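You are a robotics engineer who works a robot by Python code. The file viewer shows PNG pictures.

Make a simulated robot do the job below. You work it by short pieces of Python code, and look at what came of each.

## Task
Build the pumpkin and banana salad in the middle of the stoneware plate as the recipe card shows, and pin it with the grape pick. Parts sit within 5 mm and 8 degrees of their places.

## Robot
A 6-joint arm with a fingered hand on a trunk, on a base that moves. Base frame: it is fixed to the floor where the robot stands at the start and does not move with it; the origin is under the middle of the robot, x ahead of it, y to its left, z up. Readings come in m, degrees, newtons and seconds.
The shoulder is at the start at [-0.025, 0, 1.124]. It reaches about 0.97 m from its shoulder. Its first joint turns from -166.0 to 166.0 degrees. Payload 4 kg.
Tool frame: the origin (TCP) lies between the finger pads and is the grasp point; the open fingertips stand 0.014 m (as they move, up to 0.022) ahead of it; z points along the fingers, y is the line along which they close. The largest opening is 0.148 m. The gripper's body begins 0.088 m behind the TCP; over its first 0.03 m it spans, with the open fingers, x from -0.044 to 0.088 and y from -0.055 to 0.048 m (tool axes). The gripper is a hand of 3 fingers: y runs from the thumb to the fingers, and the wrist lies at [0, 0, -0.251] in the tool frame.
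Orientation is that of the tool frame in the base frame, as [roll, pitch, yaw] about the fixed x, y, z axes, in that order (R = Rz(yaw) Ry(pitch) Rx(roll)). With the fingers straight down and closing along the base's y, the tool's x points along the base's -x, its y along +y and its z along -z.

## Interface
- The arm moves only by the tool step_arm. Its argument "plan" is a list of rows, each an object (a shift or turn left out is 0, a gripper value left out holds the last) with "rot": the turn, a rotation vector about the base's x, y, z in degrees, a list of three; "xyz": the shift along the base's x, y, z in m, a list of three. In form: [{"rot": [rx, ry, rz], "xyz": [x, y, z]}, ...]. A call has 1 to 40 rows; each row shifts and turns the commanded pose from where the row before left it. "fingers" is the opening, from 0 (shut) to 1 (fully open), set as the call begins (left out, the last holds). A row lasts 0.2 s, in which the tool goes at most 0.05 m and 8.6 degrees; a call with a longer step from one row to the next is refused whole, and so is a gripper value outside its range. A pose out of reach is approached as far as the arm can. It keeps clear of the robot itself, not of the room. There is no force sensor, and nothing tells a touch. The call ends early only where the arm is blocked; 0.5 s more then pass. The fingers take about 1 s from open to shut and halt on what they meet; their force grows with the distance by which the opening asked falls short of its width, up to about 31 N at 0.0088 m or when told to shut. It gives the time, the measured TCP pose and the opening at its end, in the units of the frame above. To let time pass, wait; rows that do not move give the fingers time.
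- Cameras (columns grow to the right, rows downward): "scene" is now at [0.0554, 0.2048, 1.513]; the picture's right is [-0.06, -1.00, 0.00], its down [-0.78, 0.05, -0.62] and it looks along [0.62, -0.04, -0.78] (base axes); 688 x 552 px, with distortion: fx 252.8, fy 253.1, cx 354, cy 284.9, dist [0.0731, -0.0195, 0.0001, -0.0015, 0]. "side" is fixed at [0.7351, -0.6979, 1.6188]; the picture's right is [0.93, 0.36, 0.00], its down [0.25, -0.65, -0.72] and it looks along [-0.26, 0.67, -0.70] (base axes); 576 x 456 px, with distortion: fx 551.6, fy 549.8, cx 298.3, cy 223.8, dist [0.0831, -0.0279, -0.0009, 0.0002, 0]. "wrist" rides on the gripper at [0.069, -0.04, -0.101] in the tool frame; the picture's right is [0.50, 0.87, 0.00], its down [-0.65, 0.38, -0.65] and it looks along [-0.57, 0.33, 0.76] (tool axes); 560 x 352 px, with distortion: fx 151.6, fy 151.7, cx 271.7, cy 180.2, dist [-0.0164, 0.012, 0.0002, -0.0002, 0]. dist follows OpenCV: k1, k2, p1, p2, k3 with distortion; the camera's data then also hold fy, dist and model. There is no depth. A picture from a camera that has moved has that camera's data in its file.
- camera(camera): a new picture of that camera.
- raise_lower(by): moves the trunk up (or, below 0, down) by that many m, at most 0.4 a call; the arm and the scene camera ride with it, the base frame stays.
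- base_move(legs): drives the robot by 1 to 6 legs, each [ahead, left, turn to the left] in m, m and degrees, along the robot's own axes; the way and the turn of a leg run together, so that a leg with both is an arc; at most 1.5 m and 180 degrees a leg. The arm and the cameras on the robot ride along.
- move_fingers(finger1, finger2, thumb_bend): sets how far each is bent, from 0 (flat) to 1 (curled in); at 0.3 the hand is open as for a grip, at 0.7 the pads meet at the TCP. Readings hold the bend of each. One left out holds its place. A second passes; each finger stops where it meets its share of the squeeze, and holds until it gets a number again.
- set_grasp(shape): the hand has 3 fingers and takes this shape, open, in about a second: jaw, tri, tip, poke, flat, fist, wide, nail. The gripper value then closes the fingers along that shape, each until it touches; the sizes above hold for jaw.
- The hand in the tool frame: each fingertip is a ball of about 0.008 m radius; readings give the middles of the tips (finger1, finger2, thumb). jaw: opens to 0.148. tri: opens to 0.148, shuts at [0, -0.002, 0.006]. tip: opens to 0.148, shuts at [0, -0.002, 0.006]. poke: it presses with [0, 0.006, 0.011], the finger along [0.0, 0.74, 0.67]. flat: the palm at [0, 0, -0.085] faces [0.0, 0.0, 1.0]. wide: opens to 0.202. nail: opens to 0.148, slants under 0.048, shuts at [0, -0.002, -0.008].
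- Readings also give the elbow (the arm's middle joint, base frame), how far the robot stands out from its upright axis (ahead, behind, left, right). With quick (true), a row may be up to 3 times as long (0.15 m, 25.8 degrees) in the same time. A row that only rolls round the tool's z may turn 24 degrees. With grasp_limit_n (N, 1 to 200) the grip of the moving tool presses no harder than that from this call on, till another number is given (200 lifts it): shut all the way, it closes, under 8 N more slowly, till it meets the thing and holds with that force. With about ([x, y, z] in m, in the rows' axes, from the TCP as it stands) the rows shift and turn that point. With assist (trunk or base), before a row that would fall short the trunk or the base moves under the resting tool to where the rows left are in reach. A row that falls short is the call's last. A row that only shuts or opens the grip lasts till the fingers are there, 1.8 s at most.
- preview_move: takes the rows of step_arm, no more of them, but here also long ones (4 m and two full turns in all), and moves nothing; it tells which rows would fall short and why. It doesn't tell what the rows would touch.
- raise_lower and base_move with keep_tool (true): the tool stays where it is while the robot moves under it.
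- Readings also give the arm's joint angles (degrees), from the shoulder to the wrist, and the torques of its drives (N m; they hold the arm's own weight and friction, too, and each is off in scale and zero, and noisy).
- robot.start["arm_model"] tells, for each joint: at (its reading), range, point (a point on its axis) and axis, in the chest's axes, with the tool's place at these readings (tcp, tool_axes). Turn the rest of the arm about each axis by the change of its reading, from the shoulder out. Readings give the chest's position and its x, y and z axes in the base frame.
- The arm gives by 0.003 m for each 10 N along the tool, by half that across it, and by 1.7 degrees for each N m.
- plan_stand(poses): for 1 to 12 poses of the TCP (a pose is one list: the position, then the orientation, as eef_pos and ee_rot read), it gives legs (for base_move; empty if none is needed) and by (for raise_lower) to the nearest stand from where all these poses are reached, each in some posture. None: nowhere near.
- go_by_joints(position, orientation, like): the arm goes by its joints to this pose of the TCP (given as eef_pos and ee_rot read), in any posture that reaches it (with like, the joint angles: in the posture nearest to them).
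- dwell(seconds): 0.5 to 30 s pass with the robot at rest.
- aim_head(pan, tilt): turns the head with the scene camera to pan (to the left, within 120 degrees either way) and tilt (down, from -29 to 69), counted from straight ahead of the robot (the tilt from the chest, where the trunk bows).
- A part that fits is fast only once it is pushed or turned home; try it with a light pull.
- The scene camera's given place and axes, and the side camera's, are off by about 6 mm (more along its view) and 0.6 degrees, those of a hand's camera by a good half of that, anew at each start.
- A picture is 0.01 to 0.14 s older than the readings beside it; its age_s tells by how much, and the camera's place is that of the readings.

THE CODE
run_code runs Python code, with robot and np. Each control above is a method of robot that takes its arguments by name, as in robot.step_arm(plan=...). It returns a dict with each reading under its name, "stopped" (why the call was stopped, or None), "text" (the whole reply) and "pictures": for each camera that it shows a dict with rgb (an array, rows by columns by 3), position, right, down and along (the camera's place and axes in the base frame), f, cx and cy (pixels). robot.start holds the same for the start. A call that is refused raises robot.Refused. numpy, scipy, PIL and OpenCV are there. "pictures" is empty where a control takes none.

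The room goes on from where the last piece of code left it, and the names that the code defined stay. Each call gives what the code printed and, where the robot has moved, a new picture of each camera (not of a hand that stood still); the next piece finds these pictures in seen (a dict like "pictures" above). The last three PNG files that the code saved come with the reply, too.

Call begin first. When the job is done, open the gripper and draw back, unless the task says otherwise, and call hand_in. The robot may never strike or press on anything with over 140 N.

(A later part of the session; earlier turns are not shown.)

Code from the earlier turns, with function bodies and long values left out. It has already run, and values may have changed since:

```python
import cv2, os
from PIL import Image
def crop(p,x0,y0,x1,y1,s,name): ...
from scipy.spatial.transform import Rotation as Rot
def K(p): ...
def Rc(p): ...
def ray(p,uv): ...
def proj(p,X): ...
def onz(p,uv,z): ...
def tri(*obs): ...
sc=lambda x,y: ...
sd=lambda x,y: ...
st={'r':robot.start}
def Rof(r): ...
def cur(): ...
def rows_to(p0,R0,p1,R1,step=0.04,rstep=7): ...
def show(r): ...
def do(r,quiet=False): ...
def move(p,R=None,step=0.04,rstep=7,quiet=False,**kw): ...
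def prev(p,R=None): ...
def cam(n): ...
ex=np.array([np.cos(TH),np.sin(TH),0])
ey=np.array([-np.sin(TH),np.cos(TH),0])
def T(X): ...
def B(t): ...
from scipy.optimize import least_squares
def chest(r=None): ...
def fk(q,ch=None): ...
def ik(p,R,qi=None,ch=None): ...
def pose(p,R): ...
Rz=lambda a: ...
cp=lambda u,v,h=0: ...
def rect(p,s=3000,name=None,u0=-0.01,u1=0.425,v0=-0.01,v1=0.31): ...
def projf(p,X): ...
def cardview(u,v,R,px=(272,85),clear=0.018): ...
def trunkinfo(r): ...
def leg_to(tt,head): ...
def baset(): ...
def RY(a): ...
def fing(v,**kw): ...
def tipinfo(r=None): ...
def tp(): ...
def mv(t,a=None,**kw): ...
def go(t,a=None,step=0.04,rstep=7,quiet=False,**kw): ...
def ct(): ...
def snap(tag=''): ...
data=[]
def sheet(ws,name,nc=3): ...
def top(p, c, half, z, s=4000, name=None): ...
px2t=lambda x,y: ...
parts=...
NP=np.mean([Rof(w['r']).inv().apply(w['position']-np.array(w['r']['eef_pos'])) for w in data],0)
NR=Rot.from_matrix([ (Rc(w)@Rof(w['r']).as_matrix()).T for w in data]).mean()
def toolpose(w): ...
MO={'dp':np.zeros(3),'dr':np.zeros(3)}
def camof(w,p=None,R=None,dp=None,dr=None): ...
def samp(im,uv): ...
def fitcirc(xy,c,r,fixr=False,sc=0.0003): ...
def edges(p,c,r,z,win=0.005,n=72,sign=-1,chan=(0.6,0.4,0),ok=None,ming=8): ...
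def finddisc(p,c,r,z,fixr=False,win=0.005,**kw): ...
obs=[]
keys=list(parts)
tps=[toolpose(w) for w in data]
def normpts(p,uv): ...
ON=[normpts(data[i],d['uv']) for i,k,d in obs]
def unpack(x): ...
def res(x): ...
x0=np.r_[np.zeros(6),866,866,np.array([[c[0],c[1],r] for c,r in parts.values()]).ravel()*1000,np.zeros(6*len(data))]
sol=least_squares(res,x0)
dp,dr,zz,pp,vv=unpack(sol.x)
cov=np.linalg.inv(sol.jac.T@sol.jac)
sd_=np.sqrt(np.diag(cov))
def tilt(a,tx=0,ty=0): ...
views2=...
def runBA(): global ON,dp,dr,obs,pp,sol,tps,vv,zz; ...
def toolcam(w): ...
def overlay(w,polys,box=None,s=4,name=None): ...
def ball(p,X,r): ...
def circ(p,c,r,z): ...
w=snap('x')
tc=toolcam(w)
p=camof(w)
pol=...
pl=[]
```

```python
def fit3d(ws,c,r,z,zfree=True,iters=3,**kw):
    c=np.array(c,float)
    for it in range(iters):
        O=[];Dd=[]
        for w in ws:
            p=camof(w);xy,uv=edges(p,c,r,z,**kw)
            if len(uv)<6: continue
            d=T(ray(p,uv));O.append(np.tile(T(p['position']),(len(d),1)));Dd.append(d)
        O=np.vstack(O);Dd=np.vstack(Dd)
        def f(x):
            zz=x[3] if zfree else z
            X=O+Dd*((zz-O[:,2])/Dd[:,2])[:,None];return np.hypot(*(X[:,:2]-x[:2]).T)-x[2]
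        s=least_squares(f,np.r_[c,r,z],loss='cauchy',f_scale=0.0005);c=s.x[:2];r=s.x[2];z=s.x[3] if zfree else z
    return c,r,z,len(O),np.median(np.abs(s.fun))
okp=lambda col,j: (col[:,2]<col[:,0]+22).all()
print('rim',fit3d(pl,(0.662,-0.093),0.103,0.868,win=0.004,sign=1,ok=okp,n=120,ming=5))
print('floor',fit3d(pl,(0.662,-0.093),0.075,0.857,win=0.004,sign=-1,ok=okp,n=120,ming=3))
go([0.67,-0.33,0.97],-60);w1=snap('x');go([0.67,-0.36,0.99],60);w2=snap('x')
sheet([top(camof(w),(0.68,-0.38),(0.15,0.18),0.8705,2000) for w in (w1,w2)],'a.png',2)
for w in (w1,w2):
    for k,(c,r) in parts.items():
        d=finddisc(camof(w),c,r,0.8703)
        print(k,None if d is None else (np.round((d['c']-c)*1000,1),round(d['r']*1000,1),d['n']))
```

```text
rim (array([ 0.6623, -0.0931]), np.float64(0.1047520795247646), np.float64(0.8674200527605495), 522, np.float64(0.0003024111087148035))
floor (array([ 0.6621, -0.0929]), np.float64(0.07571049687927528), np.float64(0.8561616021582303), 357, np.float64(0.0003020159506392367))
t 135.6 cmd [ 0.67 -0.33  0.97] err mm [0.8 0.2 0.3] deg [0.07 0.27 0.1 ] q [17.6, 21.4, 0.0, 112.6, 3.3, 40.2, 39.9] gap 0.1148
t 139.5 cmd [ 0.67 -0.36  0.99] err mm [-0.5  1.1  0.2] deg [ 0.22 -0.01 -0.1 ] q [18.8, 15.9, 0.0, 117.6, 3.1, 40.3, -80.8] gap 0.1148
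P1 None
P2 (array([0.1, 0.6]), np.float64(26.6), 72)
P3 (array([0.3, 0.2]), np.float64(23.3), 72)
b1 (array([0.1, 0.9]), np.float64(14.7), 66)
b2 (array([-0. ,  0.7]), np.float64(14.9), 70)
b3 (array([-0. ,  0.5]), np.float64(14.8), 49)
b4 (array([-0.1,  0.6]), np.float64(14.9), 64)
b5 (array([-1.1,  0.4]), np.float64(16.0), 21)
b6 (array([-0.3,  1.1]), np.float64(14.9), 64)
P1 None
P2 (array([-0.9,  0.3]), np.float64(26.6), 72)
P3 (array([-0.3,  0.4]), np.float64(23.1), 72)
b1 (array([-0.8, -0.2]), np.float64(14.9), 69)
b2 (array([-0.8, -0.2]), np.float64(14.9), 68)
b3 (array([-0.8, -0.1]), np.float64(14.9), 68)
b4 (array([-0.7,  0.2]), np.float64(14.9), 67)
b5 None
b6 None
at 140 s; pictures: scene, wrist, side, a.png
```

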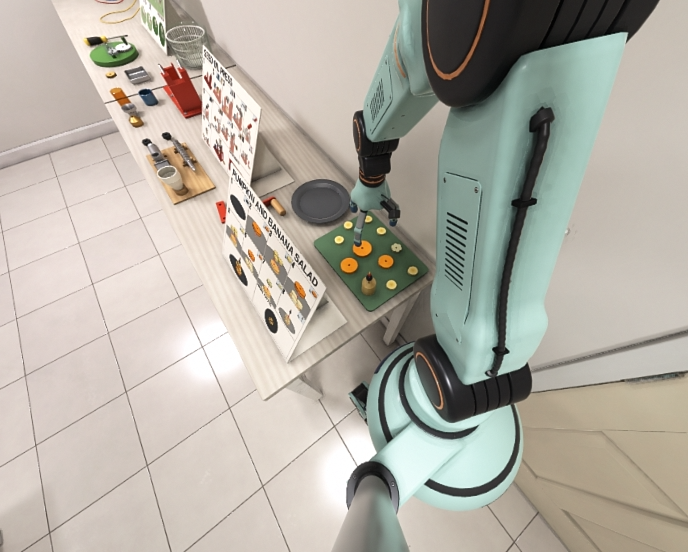

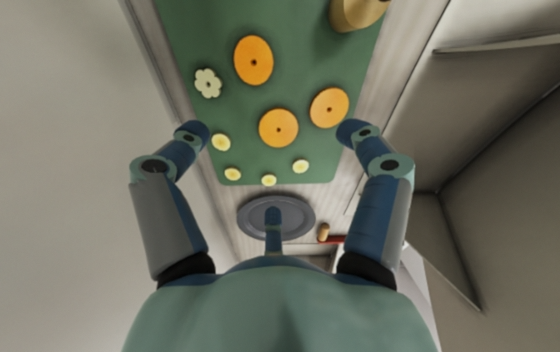

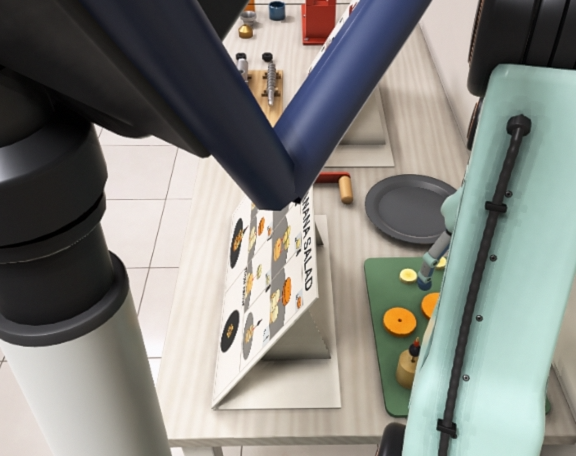

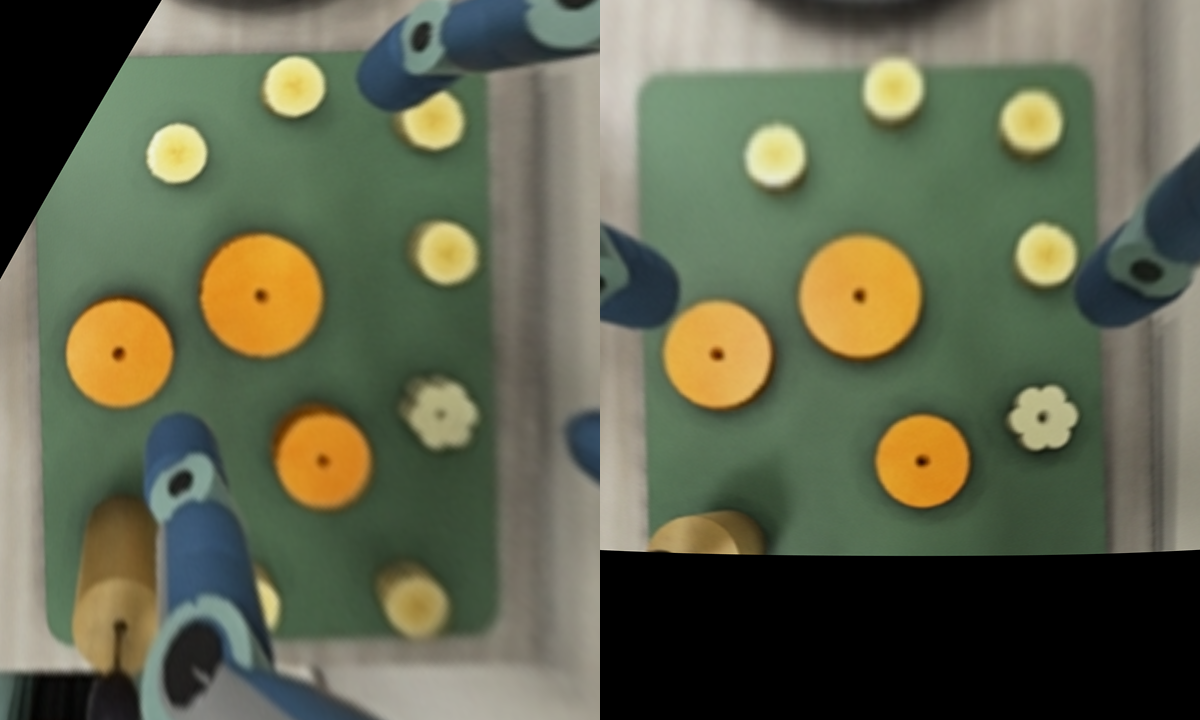

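```python
d=finddisc(camof(w2),(0.6605,-0.348),0.030,0.8705);parts['P1']=(d['c'],0.0301);print(d['c'],d['r'])
PC=np.array([0.6622,-0.0930]);ZP=0.856
def vert(p,c,z0,z1,half=0.03,s=8000):
    # rectified on the vertical plane through c that faces the camera
    o=T(p['position']);n=np.array(c[:2])-o[:2];n/=np.linalg.norm(n);e=np.array([n[1],-n[0]])
    us=(np.arange(int(2*half*s))+.5)/s-half;zs=z1-(np.arange(int((z1-z0)*s))+.5)/s
    U,Z=np.meshgrid(us,zs);X=np.stack([c[0]+U*e[0],c[1]+U*e[1],Z],-1)
    uv=projf(p,B(X.reshape(-1,3))).reshape(U.shape+(2,)).astype(np.float32)
    im=cv2.remap(p['rgb'],uv[...,0],uv[...,1],cv2.INTER_CUBIC).copy()
    for z in np.arange(np.ceil(z0*100)/100,z1,0.01):
        y=int((z1-z)*s);cv2.line(im,(0,y),(14,y),(255,0,0),1);cv2.putText(im,'%d'%round(z*1000),(16,y+4),0,0.4,(255,0,0),1)
    x=im.shape[1]//2
    for y in range(0,im.shape[0],16): im[y:y+3,x]=(0,255,255)
    return im
X,e=tri((camof(data[11]),(488,123)),(camof(data[8]),(1153-1120,808-704)),(camof(data[3]),(164,441-352)),(camof(data[1]),(885-560,60)),(camof(data[2]),(1376-1120,40)));print(T(X),e)
GP=T(X)
sheet([vert(camof(data[i]),GP,0.855,0.975) for i in (11,8,6,3)],'a.png',4)
```

```text
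[ 0.6601 -0.3483] 0.03013105216193276
[ 0.5899 -0.4751  0.9361] [3.0, 0.8, 0.4, 1.5, 1.1]
at 140 s; pictures: a.png
```

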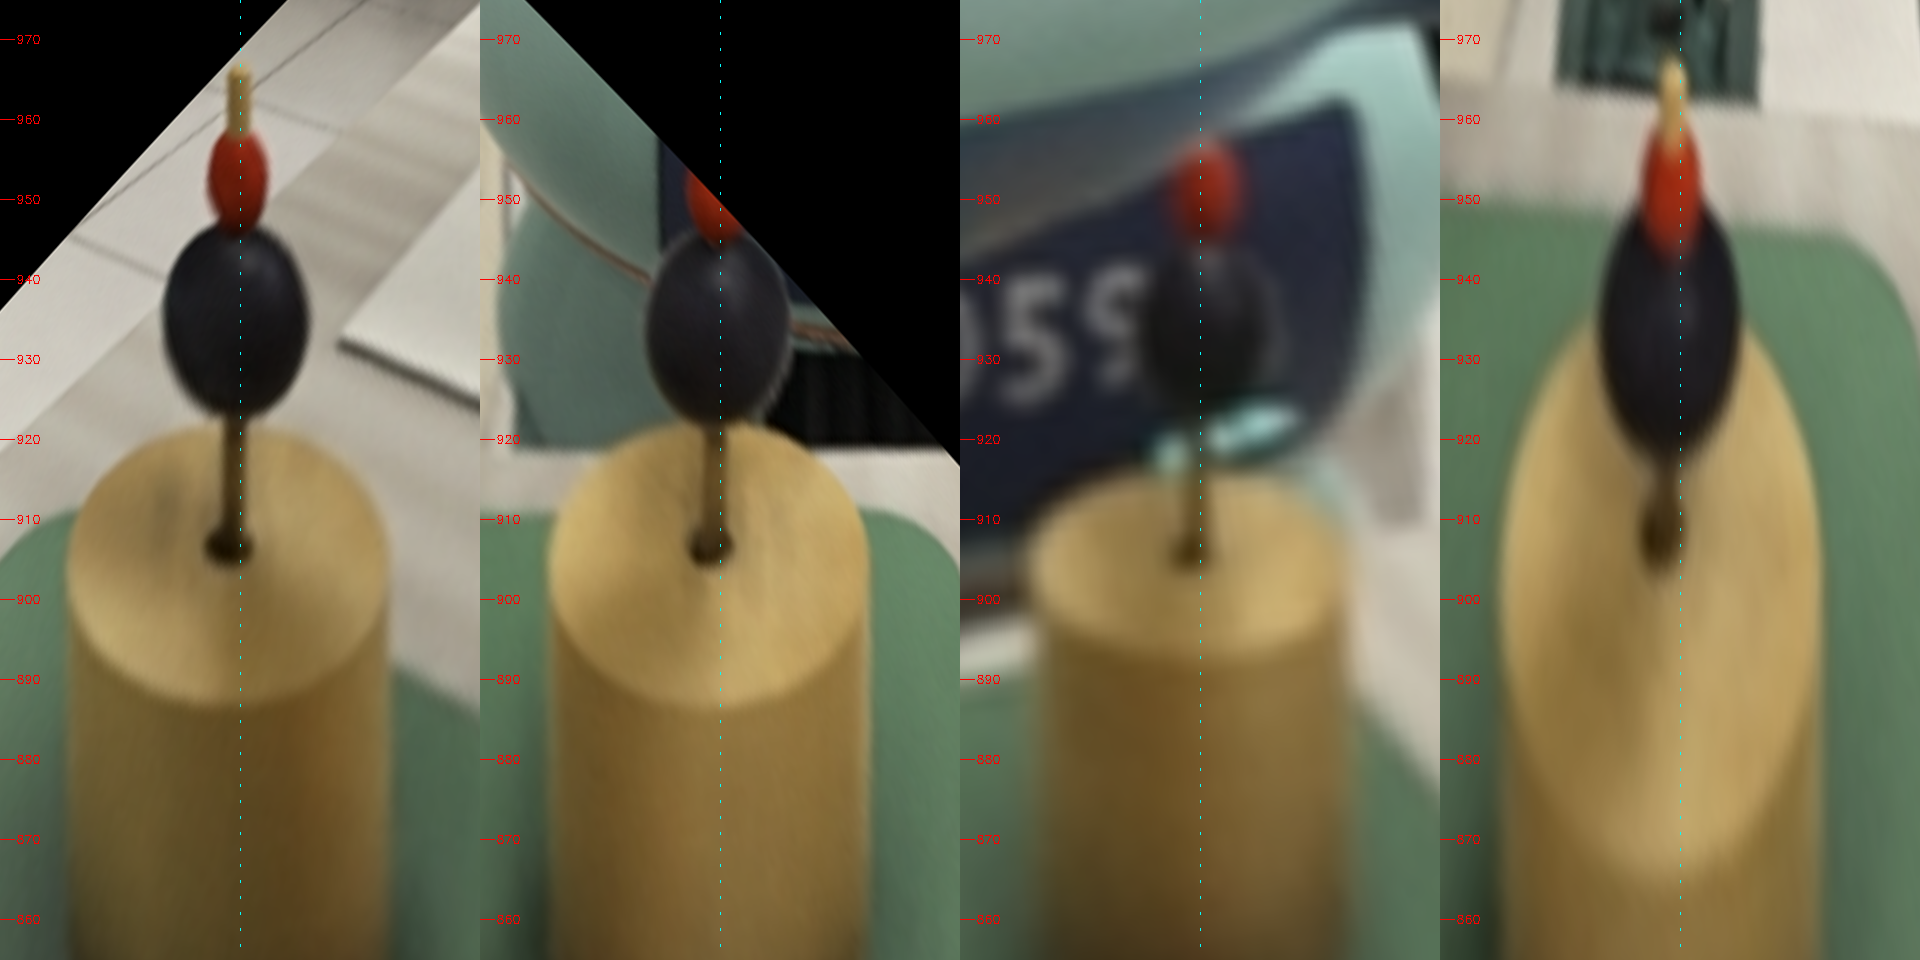

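```python
ZB=0.8605
def rel(w,c,r,z,fixr=False,**kw):
    p=camof(w);d=finddisc(p,c,r,z,fixr=fixr,**kw)
    if d is None: return None
    tpz,R=toolpose(w);d['off']=d['c']-T(tpz)[:2];d['tool']=T(tpz)
    return d
def pr(d,n=''):
    if d is None: print(n,'not found');return
    print(n,'c',np.round(d['c']*1000,1),'r %.1f n %d rms %.2f'%(d['r']*1000,d['n'],d['rms']*1000),'off from tool',np.round(d['off']*1000,1),'tool',np.round(d['tool']*1000,1),'cmd',np.round(ct()*1000,1))
def viewdisc(w,ds,name='a.png',box=(170,90,380,250),s=5):
    p=camof(w);tc=toolcam(w)
    pol=[(ball(tc,np.array(t),0.008),(255,0,0)) for t in st['r']['fingertips']]
    for c,r,z in ds: pol.append((circ(p,c,r,z),(255,0,255)))
    return overlay(w,pol,box,s,name)
c,r=parts['P1']
go([c[0],c[1],0.97],0);fing(0.56);tipinfo()
go([c[0],c[1],0.90],0);w=snap();d=rel(w,c,r,0.8705);pr(d)
viewdisc(w,[(c,r,0.8705)]);
```

```text
t 141.7 cmd [ 0.6601 -0.3483  0.97  ] err mm [-1.1  1.8  1.3] deg [-0.2 -0.1 -0.2] q [16.8, 19.2, 0.0, 116.3, 2.7, 38.8, -18.6] gap 0.1148
gap 0.0827 bend [0.48, 0.48, 0.47] tips [[0.0418, 0.0238, 0.0065], [-0.0412, 0.0238, 0.0062], [-0.0001, -0.0503, 0.0059]] rad [0.0481 0.0476 0.0503]
t 143.8 cmd [ 0.6601 -0.3483  0.9   ] err mm [ 0.4  2.1 -0.6] deg [-0.2 -0.3 -0. ] q [16.6, 27.6, 0.0, 117.5, 3.4, 29.2, -19.4] gap 0.0829
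 c [ 660.9 -349.2] r 30.0 n 72 rms 0.15 off from tool [ 0.5 -2.4] tool [ 660.5 -346.8  900.1] cmd [ 660.1 -348.3  900. ]
at 144 s; pictures: scene, wrist, side, a.png
```

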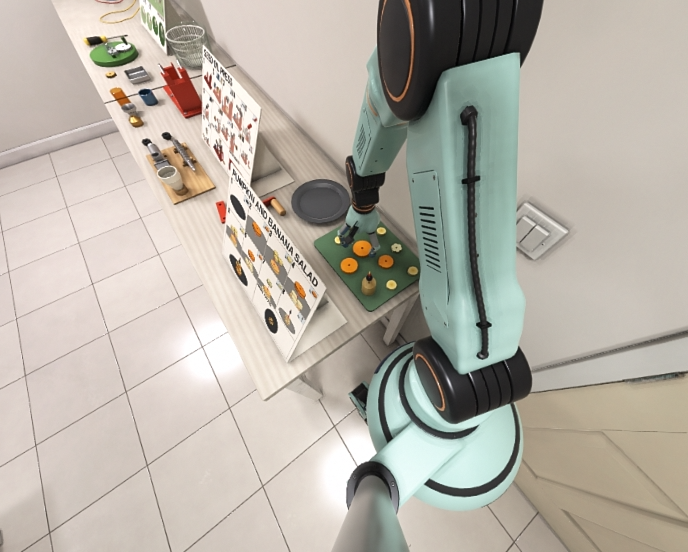

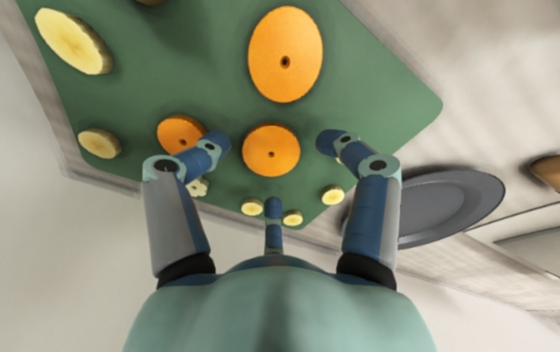

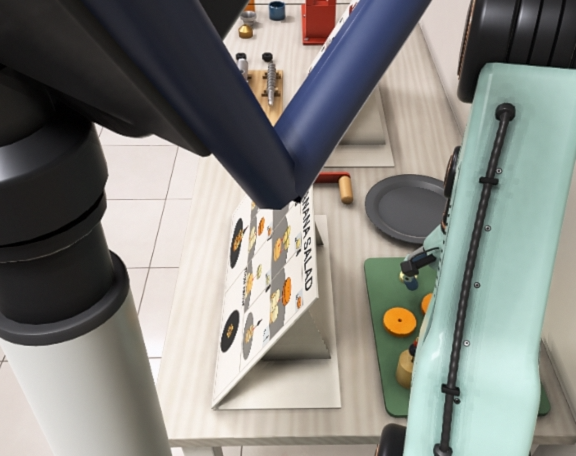

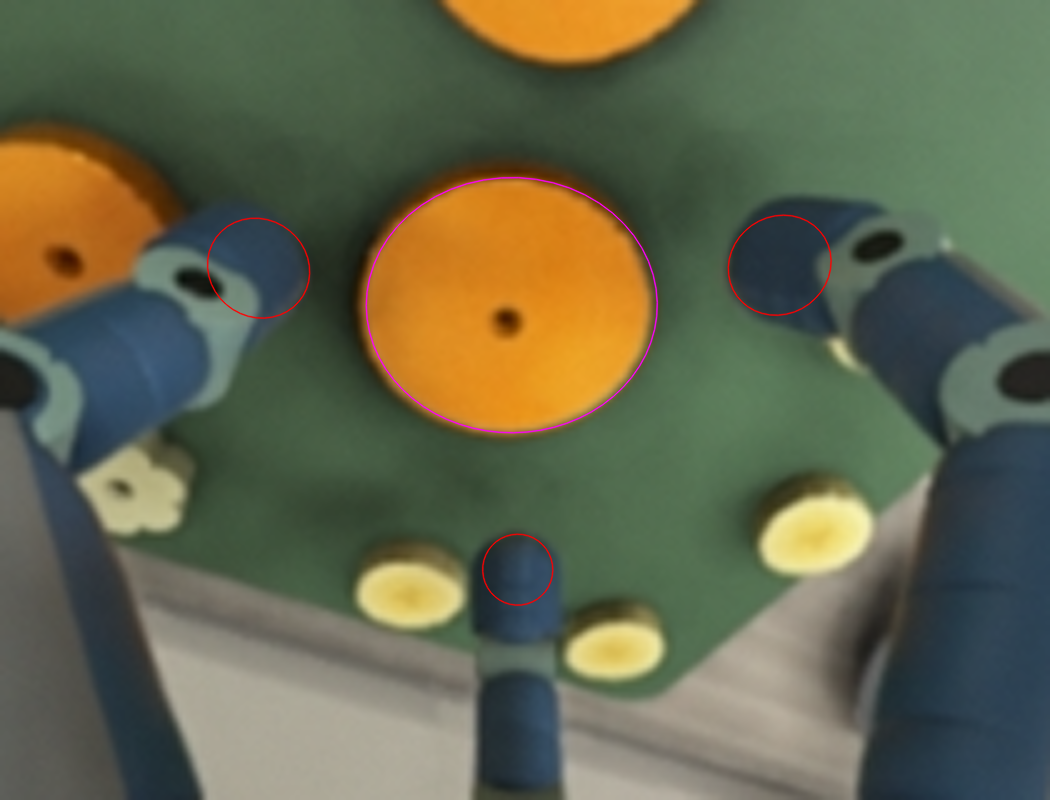

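```python
t=ct()+[0.0005,-0.0011,0];t[2]=0.8755
go(t,step=0.008);tipinfo();w=snap();d=rel(w,c,r,0.8705);pr(d)
r_=fing(0.0,grasp_limit_n=4);print(r_['text'][:400]);tipinfo();w=snap();d=rel(w,c,r,0.8705);pr(d);im1=viewdisc(w,[(d['c'],r,0.8705)],None,s=4)
go(ct()+[0,0,0.012],step=0.006);tipinfo();w=snap();d=rel(w,c,r,0.8825);pr(d);im2=viewdisc(w,[(c,r,0.8825)],None,s=4)
sheet([im1,im2],'a.png',2)
```

```text
t 144.9 cmd [ 0.6606 -0.3494  0.8755] err mm [0.1 1.4 0.5] deg [-0.2 -0.2 -0. ] q [16.6, 30.8, 0.0, 117.6, 3.9, 25.8, -20.0] gap 0.0829
gap 0.0829 bend [0.48, 0.48, 0.47] tips [[0.0433, 0.0245, 0.0062], [-0.043, 0.025, 0.0057], [0.0004, -0.0494, 0.0065]] rad [0.0498 0.0497 0.0494]
 c [ 661.2 -348.5] r 30.3 n 72 rms 0.16 off from tool [ 0.6 -0.7] tool [ 660.6 -347.8  876.4] cmd [ 660.6 -349.4  875.5]
clock: 146.3
eef_pos: [0.7428, -0.0777, 0.8759]
ee_rot: [-179.8, 0.3, -158.2]
finger_gap: 0.0549
shape: tri
bend: [0.54, 0.55, 0.56]
fingertips: [[0.0319, 0.0181, 0.0059], [-0.0319, 0.0182, 0.0057], [0.0005, -0.035, 0.0062]]
joint angles: [16.6, 30.8, 0.0, 117.7, 3.8, 25.8, -19.9]
joint torques: [-0.43, -17.97, 0.14, -4.36, -0.01, 0.13, 0.03]
elbow: [0.749, -0.2574, 1.4217]
joints allow a turn abo
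gap 0.0549 bend [0.54, 0.55, 0.56] tips [[0.0319, 0.0181, 0.0059], [-0.0319, 0.0182, 0.0057], [0.0005, -0.035, 0.0062]] rad [0.0367 0.0367 0.035 ]
 c [ 661.1 -347. ] r 30.2 n 65 rms 0.25 off from tool [0.3 0.8] tool [ 660.7 -347.8  876.3] cmd [ 660.6 -349.4  875.5]
t 147.1 cmd [ 0.6606 -0.3494  0.8875] err mm [0.7 2.2 0.2] deg [-0.2 -0.3 -0. ] q [16.6, 29.2, 0.0, 117.7, 3.6, 27.3, -19.7] gap 0.0543
gap 0.0543 bend [0.55, 0.55, 0.56] tips [[0.0319, 0.0181, 0.0059], [-0.0319, 0.0182, 0.0057], [0.0005, -0.035, 0.0062]] rad [0.0367 0.0367 0.035 ]
 c [ 661.2 -346.6] r 30.2 n 64 rms 0.24 off from tool [0.2 0.7] tool [ 660.9 -347.3  888. ] cmd [ 660.6 -349.4  887.5]
at 147 s; pictures: scene, wrist, side, a.png
```

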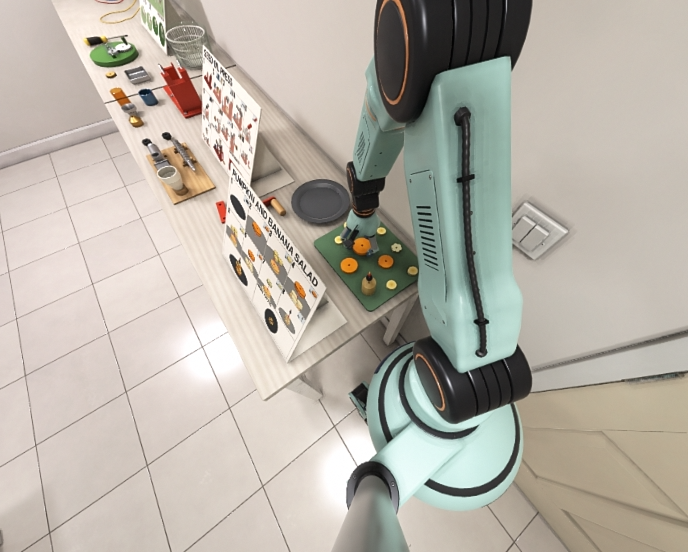

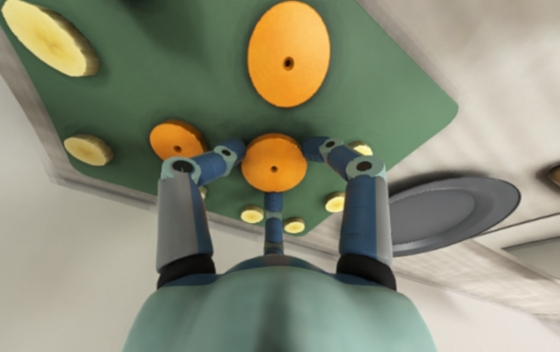

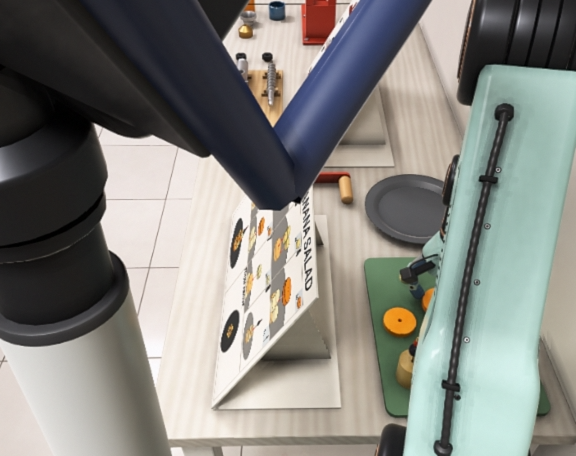

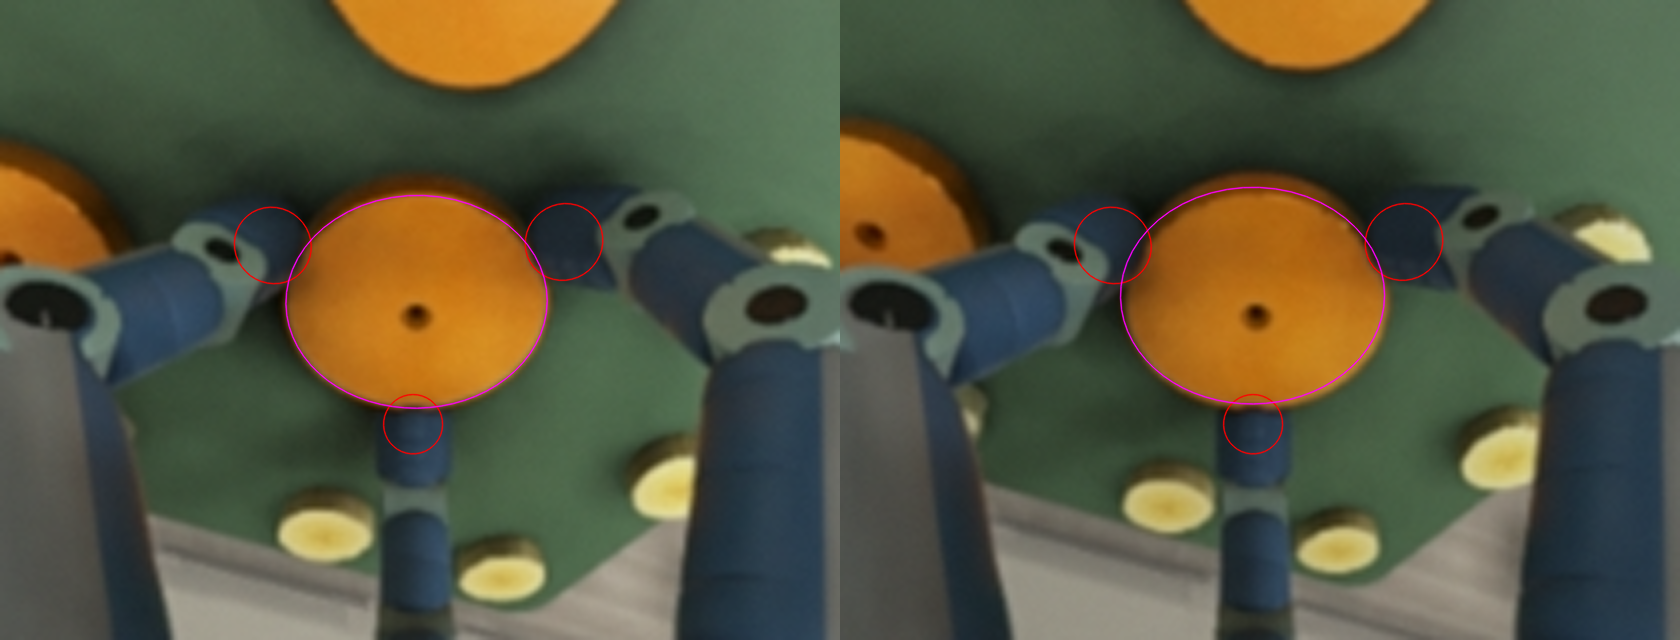

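```python
RIM=(PC.copy(),0.10475,0.8674)
def loc(w,refs=None,verbose=False,zsig=0.0006):
    """tool pose corrected by known circles; returns corrected camera and tool position in table axes"""
    p0,R=toolpose(w);off=np.zeros(3)
    refs=refs or [RIM+(dict(win=0.004,sign=1,ok=okp,n=180,ming=5),)]
    for it in range(3):
        p=camof(w,p0+B(off),R);o=T(p['position'])-off;sets=[]
        for c,r,z,kw in refs:
            kw=dict(kw)
            if it: kw['win']=min(kw.get('win',0.005),0.0025)
            xy,uv=edges(p,c,r,z,**kw)
            if len(uv)>3: sets.append((c,r,z,T(ray(p,uv))))
        def f(x):
            out=[]
            for c,r,z,d in sets:
                oo=o+x;X=oo+d*((z-oo[2])/d[:,2])[:,None];dist=np.linalg.norm(X-oo,axis=1)
                out.append((np.hypot(*(X[:,:2]-c).T)-r)/(0.003*dist))
            return np.r_[np.concatenate(out),x[0]/0.002,x[1]/0.002,x[2]/zsig]
        s=least_squares(f,off,loss='soft_l1',x_scale=0.001);off=s.x
    if verbose: print('loc off',np.round(off*1000,2),'n',[len(q[3]) for q in sets],'med',np.round(np.median(np.abs(s.fun)),2))
    return camof(w,p0+B(off),R),T(p0)+off
def held(w,r,hz,fixr=False,c0=None,**kw):
    """centre of the held disc, as offset from the tool in table axes; hz: its top below the TCP"""
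    p=camof(w);t=T(toolpose(w)[0])
    d=finddisc(p,t[:2] if c0 is None else t[:2]+c0,r,t[2]-hz,fixr=fixr,**kw)
    return d['c']-t[:2],d
go([0.66,-0.34,0.92],step=0.02)
go([PC[0],PC[1],0.92],step=0.03)
go([PC[0],PC[1],0.882],step=0.015)
w=snap();p,t=loc(w,verbose=True);o,d=held(w,0.0301,0.0058);print(t,o*1000,d['r'],'disc-target',(t[:2]+o-PC)*1000)
overlay(w,[(circ(p,*RIM),(0,255,0)),(circ(p,t[:2]+o,0.0301,t[2]-0.0058),(255,0,255))],(100,0,460,260),3,'a.png');
```

```text
t 147.9 cmd [ 0.66 -0.34  0.92] err mm [0.4 2.4 0.2] deg [-0.1 -0.3 -0. ] q [16.3, 25.9, 0.0, 115.8, 3.0, 32.6, -18.8] gap 0.0543
t 150.2 cmd [ 0.6622 -0.093   0.92  ] err mm [-0.9  1.2  0.3] deg [-0.4  0.1  0. ] q [10.6, 58.8, 0.0, 47.9, 1.1, 67.6, -11.0] gap 0.0564
t 151.2 cmd [ 0.6622 -0.093   0.882 ] err mm [-0.5  2.6 -0.3] deg [-0.3  0.  -0.1] q [10.6, 61.8, 0.0, 48.3, 1.2, 64.1, -11.0] gap 0.0566
loc off [ 0.31 -0.87  1.13] n [127] med 0.17
[ 0.6611 -0.092   0.8822] [0.511  1.2303] 0.030458464217217134 disc-target [-0.5431  2.2101]
at 151 s; pictures: scene, wrist, side, a.png
```

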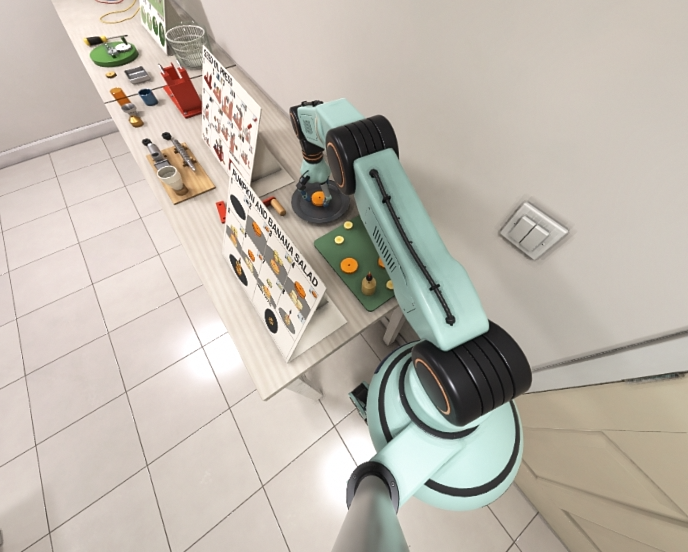

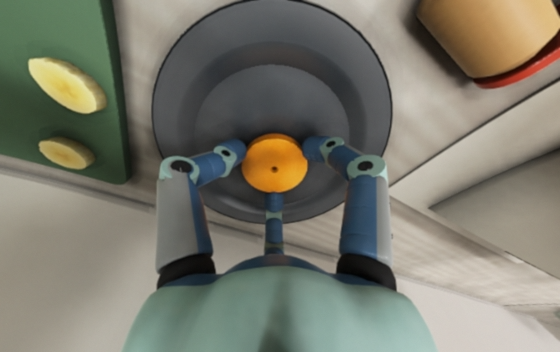

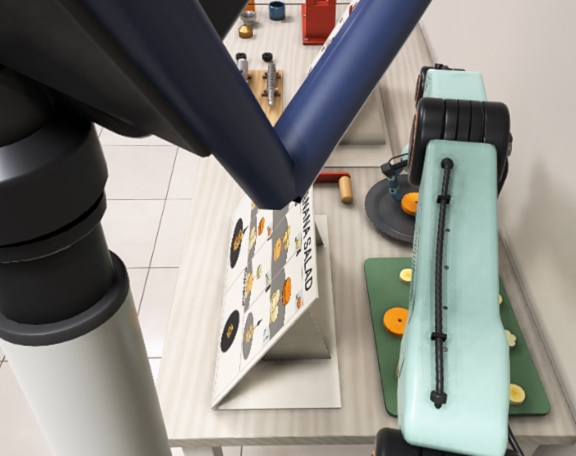

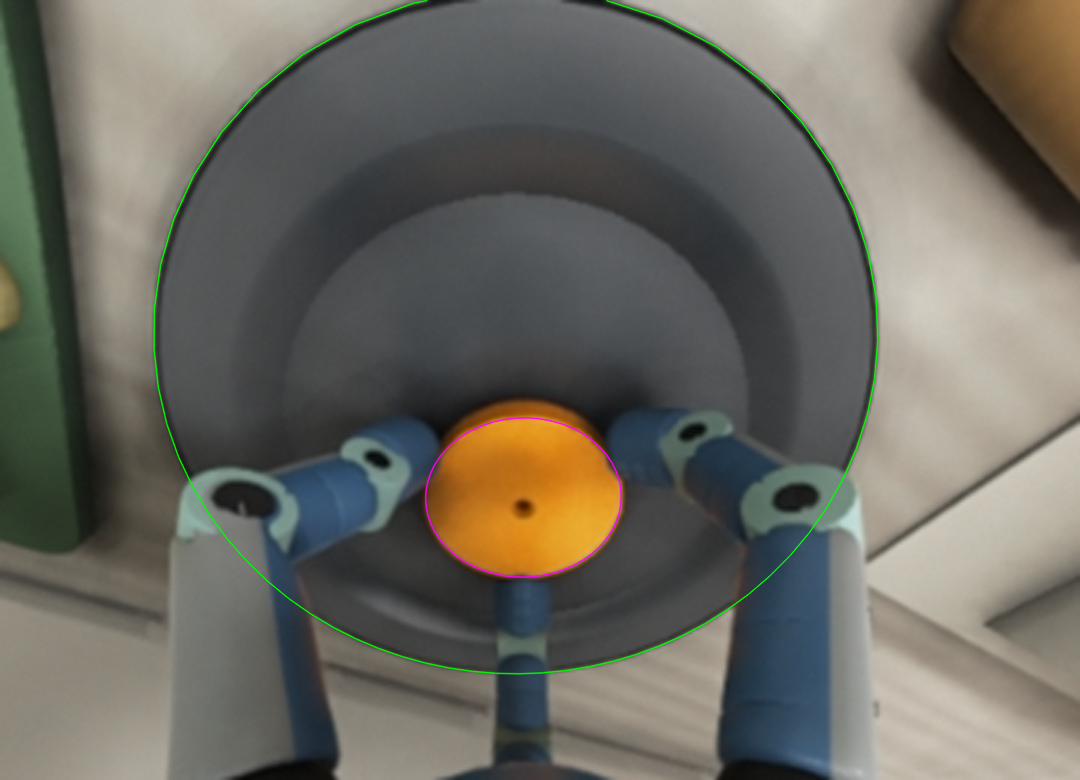

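```python
def hole(w,uv0,rad=6):
    im=w['rgb'].astype(float)@[0.6,0.4,0];u,v=np.round(uv0).astype(int)
    for it in range(2):
        pa=im[v-rad:v+rad+1,u-rad:u+rad+1];Y,X=np.mgrid[v-rad:v+rad+1,u-rad:u+rad+1]
        m=np.hypot(X-u,Y-v)<=rad;bg=np.percentile(pa[m],75);wt=np.clip((bg*0.92-pa)/(bg*0.25),0,1)*m
        c=np.array([(wt*X).sum(),(wt*Y).sum()])/wt.sum();u,v=np.round(c).astype(int)
    return c
def check(tgt,r,hz,refs=None,hol=True,**kw):
    w=snap();p,t=loc(w,refs);o,d=held(w,r,hz,**kw);e=t[:2]+o-tgt
    s='tool %s cmd %s off %s r %.2f err %s'%(np.round(t*1000,1),np.round(ct()*1000,1),np.round(o*1000,1),d['r']*1000,np.round(e*1000,1))
    if hol: s+=' hole px %s'%np.round(hole(w,proj(p,B(np.r_[t[:2]+o,t[2]-hz]))),2)
    print(s);return e,t,w
e,t,w=check(PC,0.0301,0.0058)
go(np.r_[ct()[:2]-e,0.875],step=0.004,quiet=True);e,t,w=check(PC,0.0301,0.0058)
go(np.r_[ct()[:2]-e*0.7,0.873],quiet=True);e,t,w=check(PC,0.0301,0.0058)
for z in (0.872,0.871,0.870):
    go(np.r_[ct()[:2],z],quiet=True);e,t,w=check(PC,0.0301,0.0058);print(st['r']['joint torques'],st['r']['fingertips'])
```

```text
tool [661.1 -92.  882.2] cmd [662.2 -93.  882. ] off [0.5 1.2] r 30.48 err [-0.5  2.2] hole px [273.92 168.74]
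tool [662.  -94.9 875.8] cmd [662.7 -95.2 875. ] off [0.6 1.4] r 30.42 err [ 0.4 -0.6] hole px [274.17 168.94]
tool [662.  -95.  873.8] cmd [662.5 -94.9 873. ] off [0.6 1.4] r 30.40 err [ 0.4 -0.6] hole px [274.18 168.96]
tool [662.  -95.1 872.8] cmd [662.5 -94.9 872. ] off [0.6 1.4] r 30.41 err [ 0.3 -0.7] hole px [274.16 168.93]
[-0.68, -27.27, 0.1, -7.21, 0.1, 0.07, 0.02] [[0.0318, 0.0183, 0.0062], [-0.0304, 0.0187, 0.0055], [0.0005, -0.035, 0.0062]]
tool [662.5 -94.  871.6] cmd [662.5 -94.9 871. ] off [0.6 1.4] r 30.41 err [0.9 0.4] hole px [274.2  168.94]
[-0.74, -27.56, 0.06, -6.78, 0.07, 0.05, 0.04] [[0.0318, 0.0183, 0.0062], [-0.0304, 0.0187, 0.0055], [0.0005, -0.035, 0.0062]]
tool [662.3 -94.2 871.3] cmd [662.5 -94.9 870. ] off [0.6 1.4] r 30.40 err [0.7 0.1] hole px [274.17 168.91]
[-0.58, -27.69, 0.22, -7.0, 0.06, 0.04, -0.03] [[0.0318, 0.0183, 0.0062], [-0.0304, 0.0187, 0.0055], [0.0005, -0.035, 0.0062]]
at 154 s; pictures: scene, wrist, side
```

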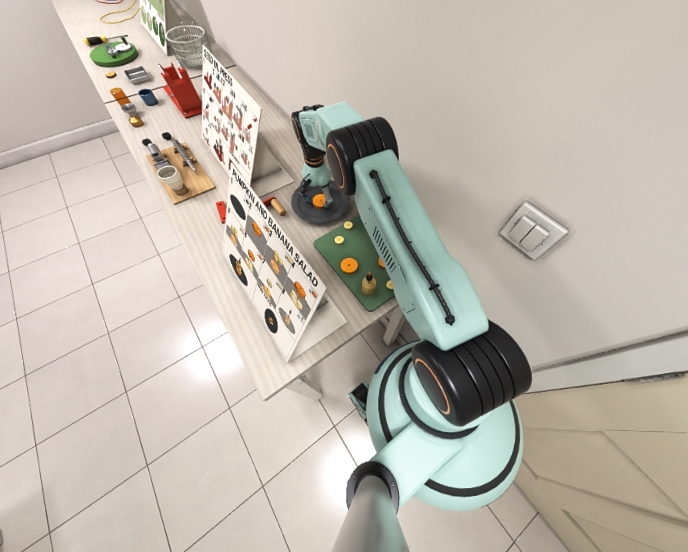

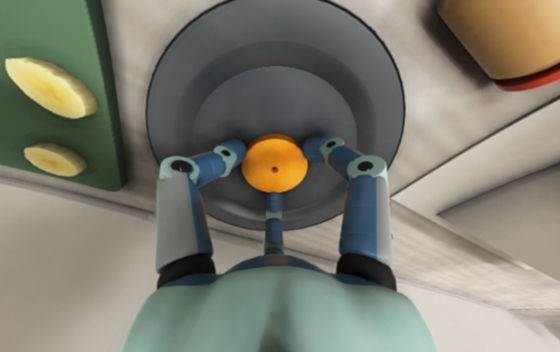

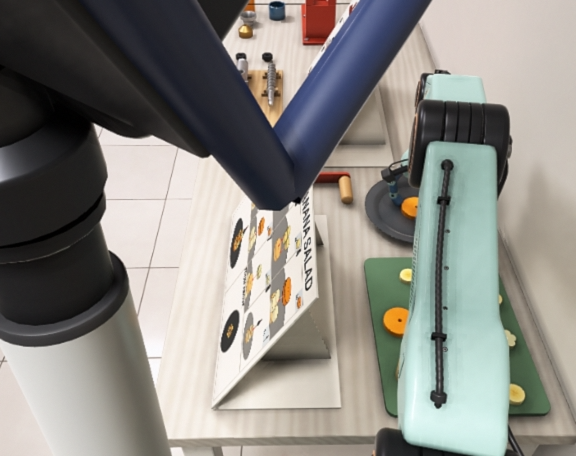

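```python
fing(0.52);e,t,w=check(PC,0.0301,0.0058)
go(ct()+[0,0,0.03],step=0.01)
def survey(c,z,angs=(0,-120),refs=None):
    out=[]
    for a in angs:
        go([c[0],c[1],z],a,quiet=True);w=snap('plate');p,t=loc(w,refs,verbose=True);out.append((w,p))
    return out
def fitmulti(ps,c,r,z,zfree=True,fixr=False,iters=3,**kw):
    c=np.array(c,float);r0=r
    for it in range(iters):
        O=[];Dd=[]
        for p in ps:
            k2=dict(kw)
            if it: k2['win']=min(k2.get('win',0.005),0.0025)
            xy,uv=edges(p,c,r,z,**k2)
            if len(uv)<6: continue
            d=T(ray(p,uv));O.append(np.tile(T(p['position']),(len(d),1)));Dd.append(d)
        O=np.vstack(O);Dd=np.vstack(Dd)
        def f(x):
            zz=x[3] if zfree else z
            X=O+Dd*((zz-O[:,2])/Dd[:,2])[:,None];return np.hypot(*(X[:,:2]-x[:2]).T)-(r0 if fixr else x[2])
        s=least_squares(f,np.r_[c,r,z],loss='cauchy',f_scale=0.0003,x_scale=0.001);c=s.x[:2];r=r0 if fixr else s.x[2];z=s.x[3] if zfree else z
    print('c-PC',np.round((c-PC)*1000,2),'r %.2f z %.2f n %d med %.2f'%(r*1000,z*1000,len(O),np.median(np.abs(s.fun))*1000))
    return c,r,z
sv=survey(PC,0.905,(0,-120))
C1=fitmulti([p for w,p in sv],PC,0.0301,0.866)
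for w,p in sv: fitmulti([p],*C1,zfree=False)
```

```text
tool [662.4 -94.2 871.5] cmd [662.5 -94.9 870. ] off [0.4 1.2] r 30.31 err [ 0.5 -0. ] hole px [273.98 168.55]
t 156.0 cmd [ 0.6625 -0.0949  0.9   ] err mm [ 0.5  1.8 -0.5] deg [-0.3  0.  -0.1] q [10.7, 59.8, 0.0, 49.0, 1.2, 65.2, -11.1] gap 0.0765
loc off [-0.16 -0.76  0.4 ] n [142] med 0.2
loc off [ 0.07 -1.06  0.42] n [157] med 0.18
c-PC [ 0.29 -0.02] r 30.22 z 865.72 n 144 med 0.10
c-PC [ 0.38 -0.06] r 30.27 z 865.72 n 72 med 0.10
c-PC [0.23 0.02] r 30.17 z 865.72 n 72 med 0.10
at 160 s; pictures: scene, wrist, side
```

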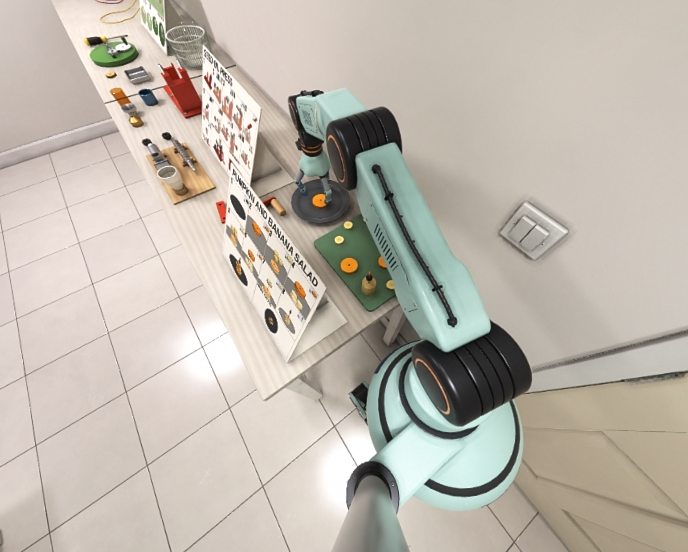

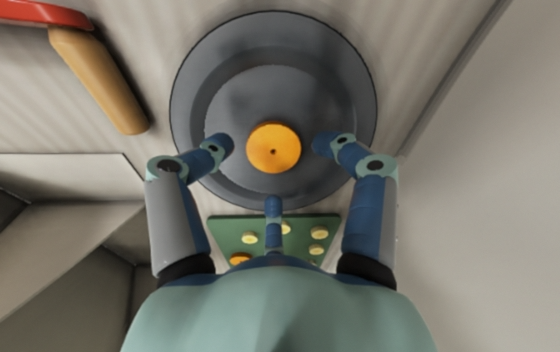

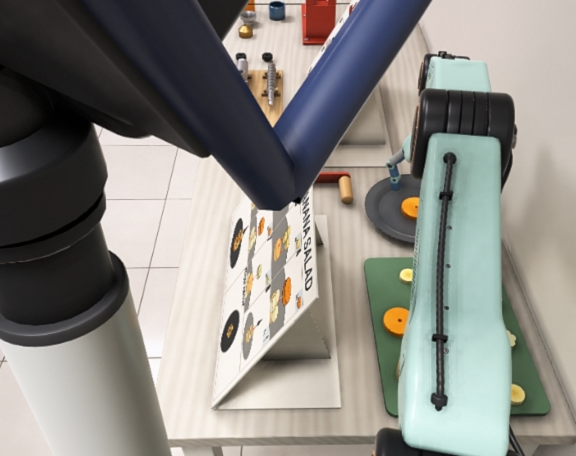

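```python
AXS=C1[0].copy();Z1=C1[2]
ZT={'P':0.8706,'b':0.8698}
def pick(k,a,zg=0.875,force=3,hi=0.935,extra=0.022,show=True):
    c,r=parts[k];zt=ZT[k[0]]
    if ct()[2]<hi: go(np.r_[ct()[:2],hi],step=0.02,quiet=True)
    go([c[0],c[1],hi],a,quiet=True,fingers=(2*r+extra)/0.148)
    go([c[0],c[1],0.897],step=0.02,quiet=True);w=snap();d=rel(w,c,r,zt);pr(d,k)
    assert d and d['n']>35 and abs(d['r']-r)<0.001
    go(np.r_[ct()[:2]+d['off'],zg],step=0.008,quiet=True);w=snap();d=rel(w,d['c'],r,zt);pr(d,k)
    assert d and np.linalg.norm(d['off'])<0.004
    fing(0.0,grasp_limit_n=force);tipinfo();w=snap();d=rel(w,d['c'],r,zt);pr(d,k)
    hz=d['tool'][2]-zt;im1=viewdisc(w,[(d['c'],r,zt)],None,s=4)
    go(ct()+[0,0,0.012],step=0.006,quiet=True);w=snap();o,d2=held(w,r,hz);print('hz',hz,'held off',o*1000,'r',d2['r']*1000,d2['n'],'gap',st['r']['finger_gap'])
    im2=viewdisc(w,[(d2['c'],r,T(toolpose(w)[0])[2]-hz)],None,s=4)
    if show: sheet([im1,im2],'a.png',2)
    return hz
hz=pick('b1',0)
```

```text
b1 c [ 619.3 -277.6] r 14.9 n 71 rms 0.23 off from tool [-0.7 -2.4] tool [ 620.  -275.3  896.3] cmd [ 618.4 -277.7  897. ]
b1 c [ 618.7 -277.4] r 14.8 n 68 rms 0.27 off from tool [0.3 0.5] tool [ 618.5 -277.9  876.6] cmd [ 617.8 -280.   875. ]
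gap 0.0249 bend [0.63, 0.63, 0.64] tips [[0.019, 0.0102, 0.0057], [-0.019, 0.0107, 0.006], [0.0006, -0.0186, 0.0061]] rad [0.0216 0.0218 0.0186]
b1 c [ 619.8 -275.8] r 14.9 n 47 rms 0.26 off from tool [1.  2.1] tool [ 618.8 -277.9  876.2] cmd [ 617.8 -280.   875. ]
hz 0.006362020224877529 held off [0.8804 2.0895] r 14.976561847791936 44 gap 0.0241
at 169 s; pictures: scene, wrist, side, a.png
```

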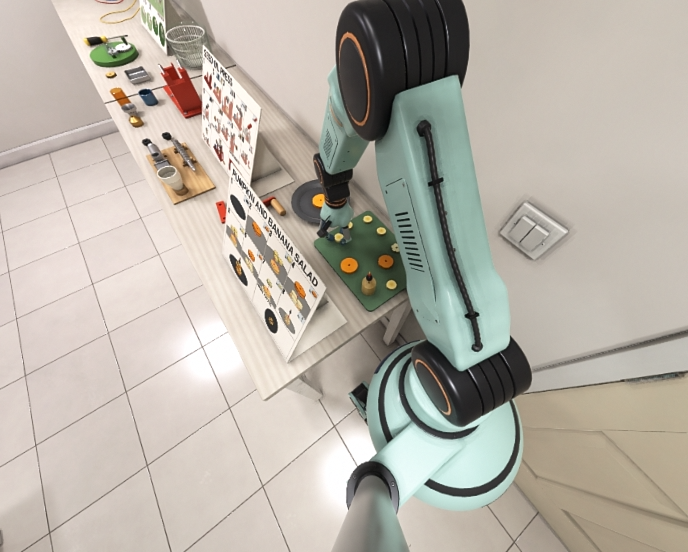

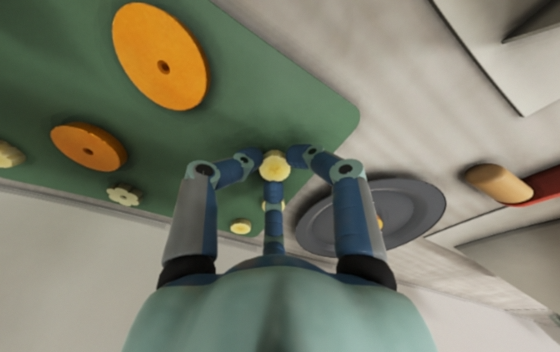

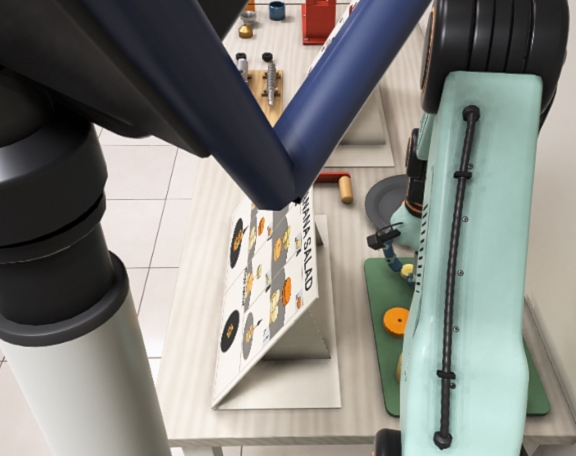

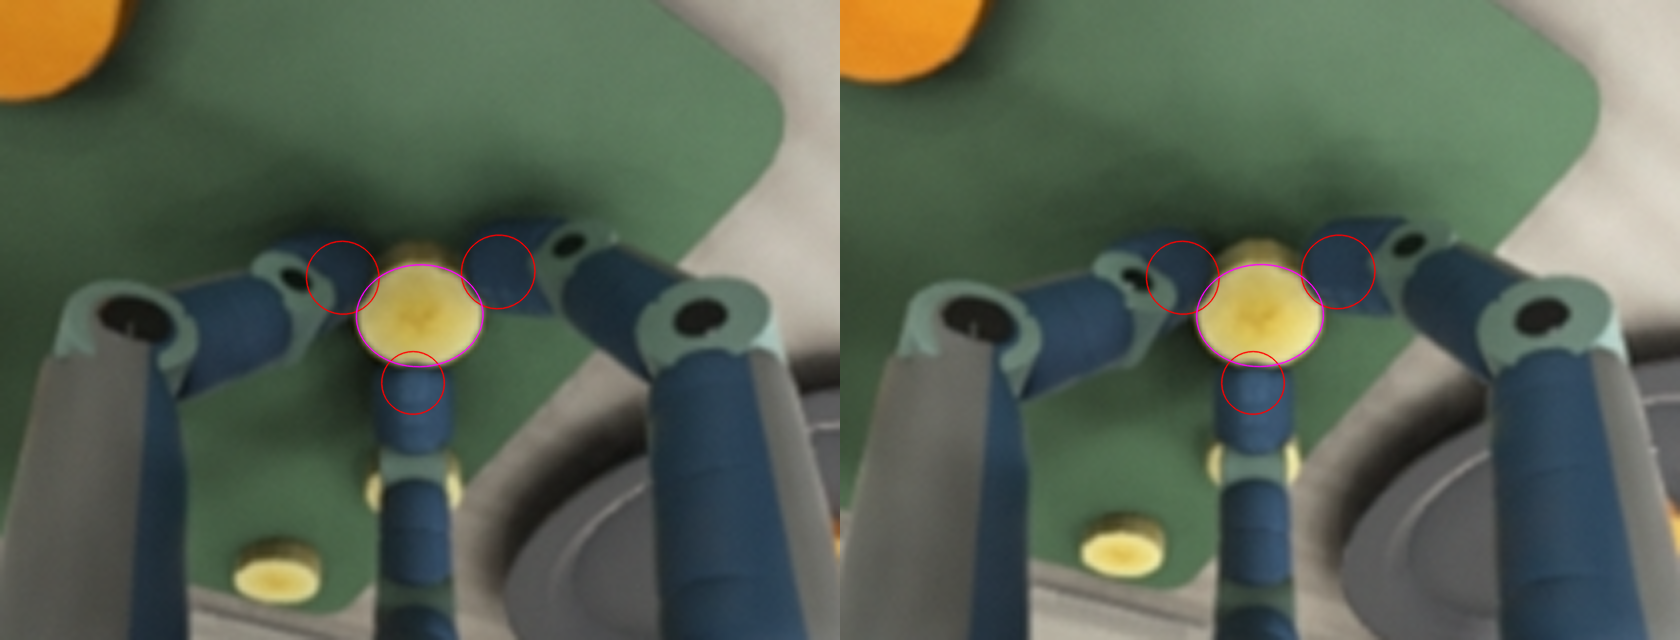

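```python
def pol(rho,ang): return AXS+rho*np.array([np.cos(np.radians(ang)),np.sin(np.radians(ang))])
def place(tgt,a,r,hz,ztop,hi=0.94,refs=None,tol=0.0005,hol=False,press=0.0004):
    """ztop: height of the part's top once it rests"""
    zt=ztop+hz
    go(np.r_[ct()[:2],max(hi,ct()[2])],step=0.02,quiet=True)
    go(np.r_[tgt,ct()[2]],a,step=0.03,quiet=True)
    go(np.r_[tgt,zt+0.016],step=0.015,quiet=True);e,t,w=check(tgt,r,hz,refs,hol)
    go(np.r_[ct()[:2]-e,ct()[2]-0.006],step=0.006,quiet=True);e,t,w=check(tgt,r,hz,refs,hol)
    go(np.r_[ct()[:2]-e*0.8,ct()[2]-(t[2]-zt-0.003)],step=0.004,quiet=True);e,t,w=check(tgt,r,hz,refs,hol)
    for i in range(3):
        if np.linalg.norm(e)<tol: break
        go(np.r_[ct()[:2]-e*0.8,ct()[2]],quiet=True);e,t,w=check(tgt,r,hz,refs,hol)
    go(np.r_[ct()[:2],ct()[2]-(t[2]-zt)-press],step=0.002,quiet=True);e,t,w=check(tgt,r,hz,refs,hol)
    print('wanted tool z',zt)
    return e,t,w
RB=0.0149;TB=0.0092
e,t,w=place(pol(0.0212,180),0,RB,hz,Z1+TB)
viewdisc(w,[]);
```

```text
tool [641.3 -91.3 898.1] cmd [641.3 -93.  897.3] off [0.9 2.6] r 14.91 err [0.9 4.3]
tool [641.2 -95.7 892.3] cmd [640.4 -97.3 891.3] off [1.  2.4] r 14.89 err [ 0.9 -0.3]
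tool [640.6 -95.4 884.4] cmd [639.7 -97.1 883.2] off [0.7 2.5] r 14.99 err [-0.   0.1]
tool [641.  -95.5 882. ] cmd [639.7 -97.1 879.7] off [0.8 2.4] r 15.03 err [ 0.5 -0.1]
wanted tool z 0.8812789572119291
at 175 s; pictures: scene, wrist, side, a.png
```

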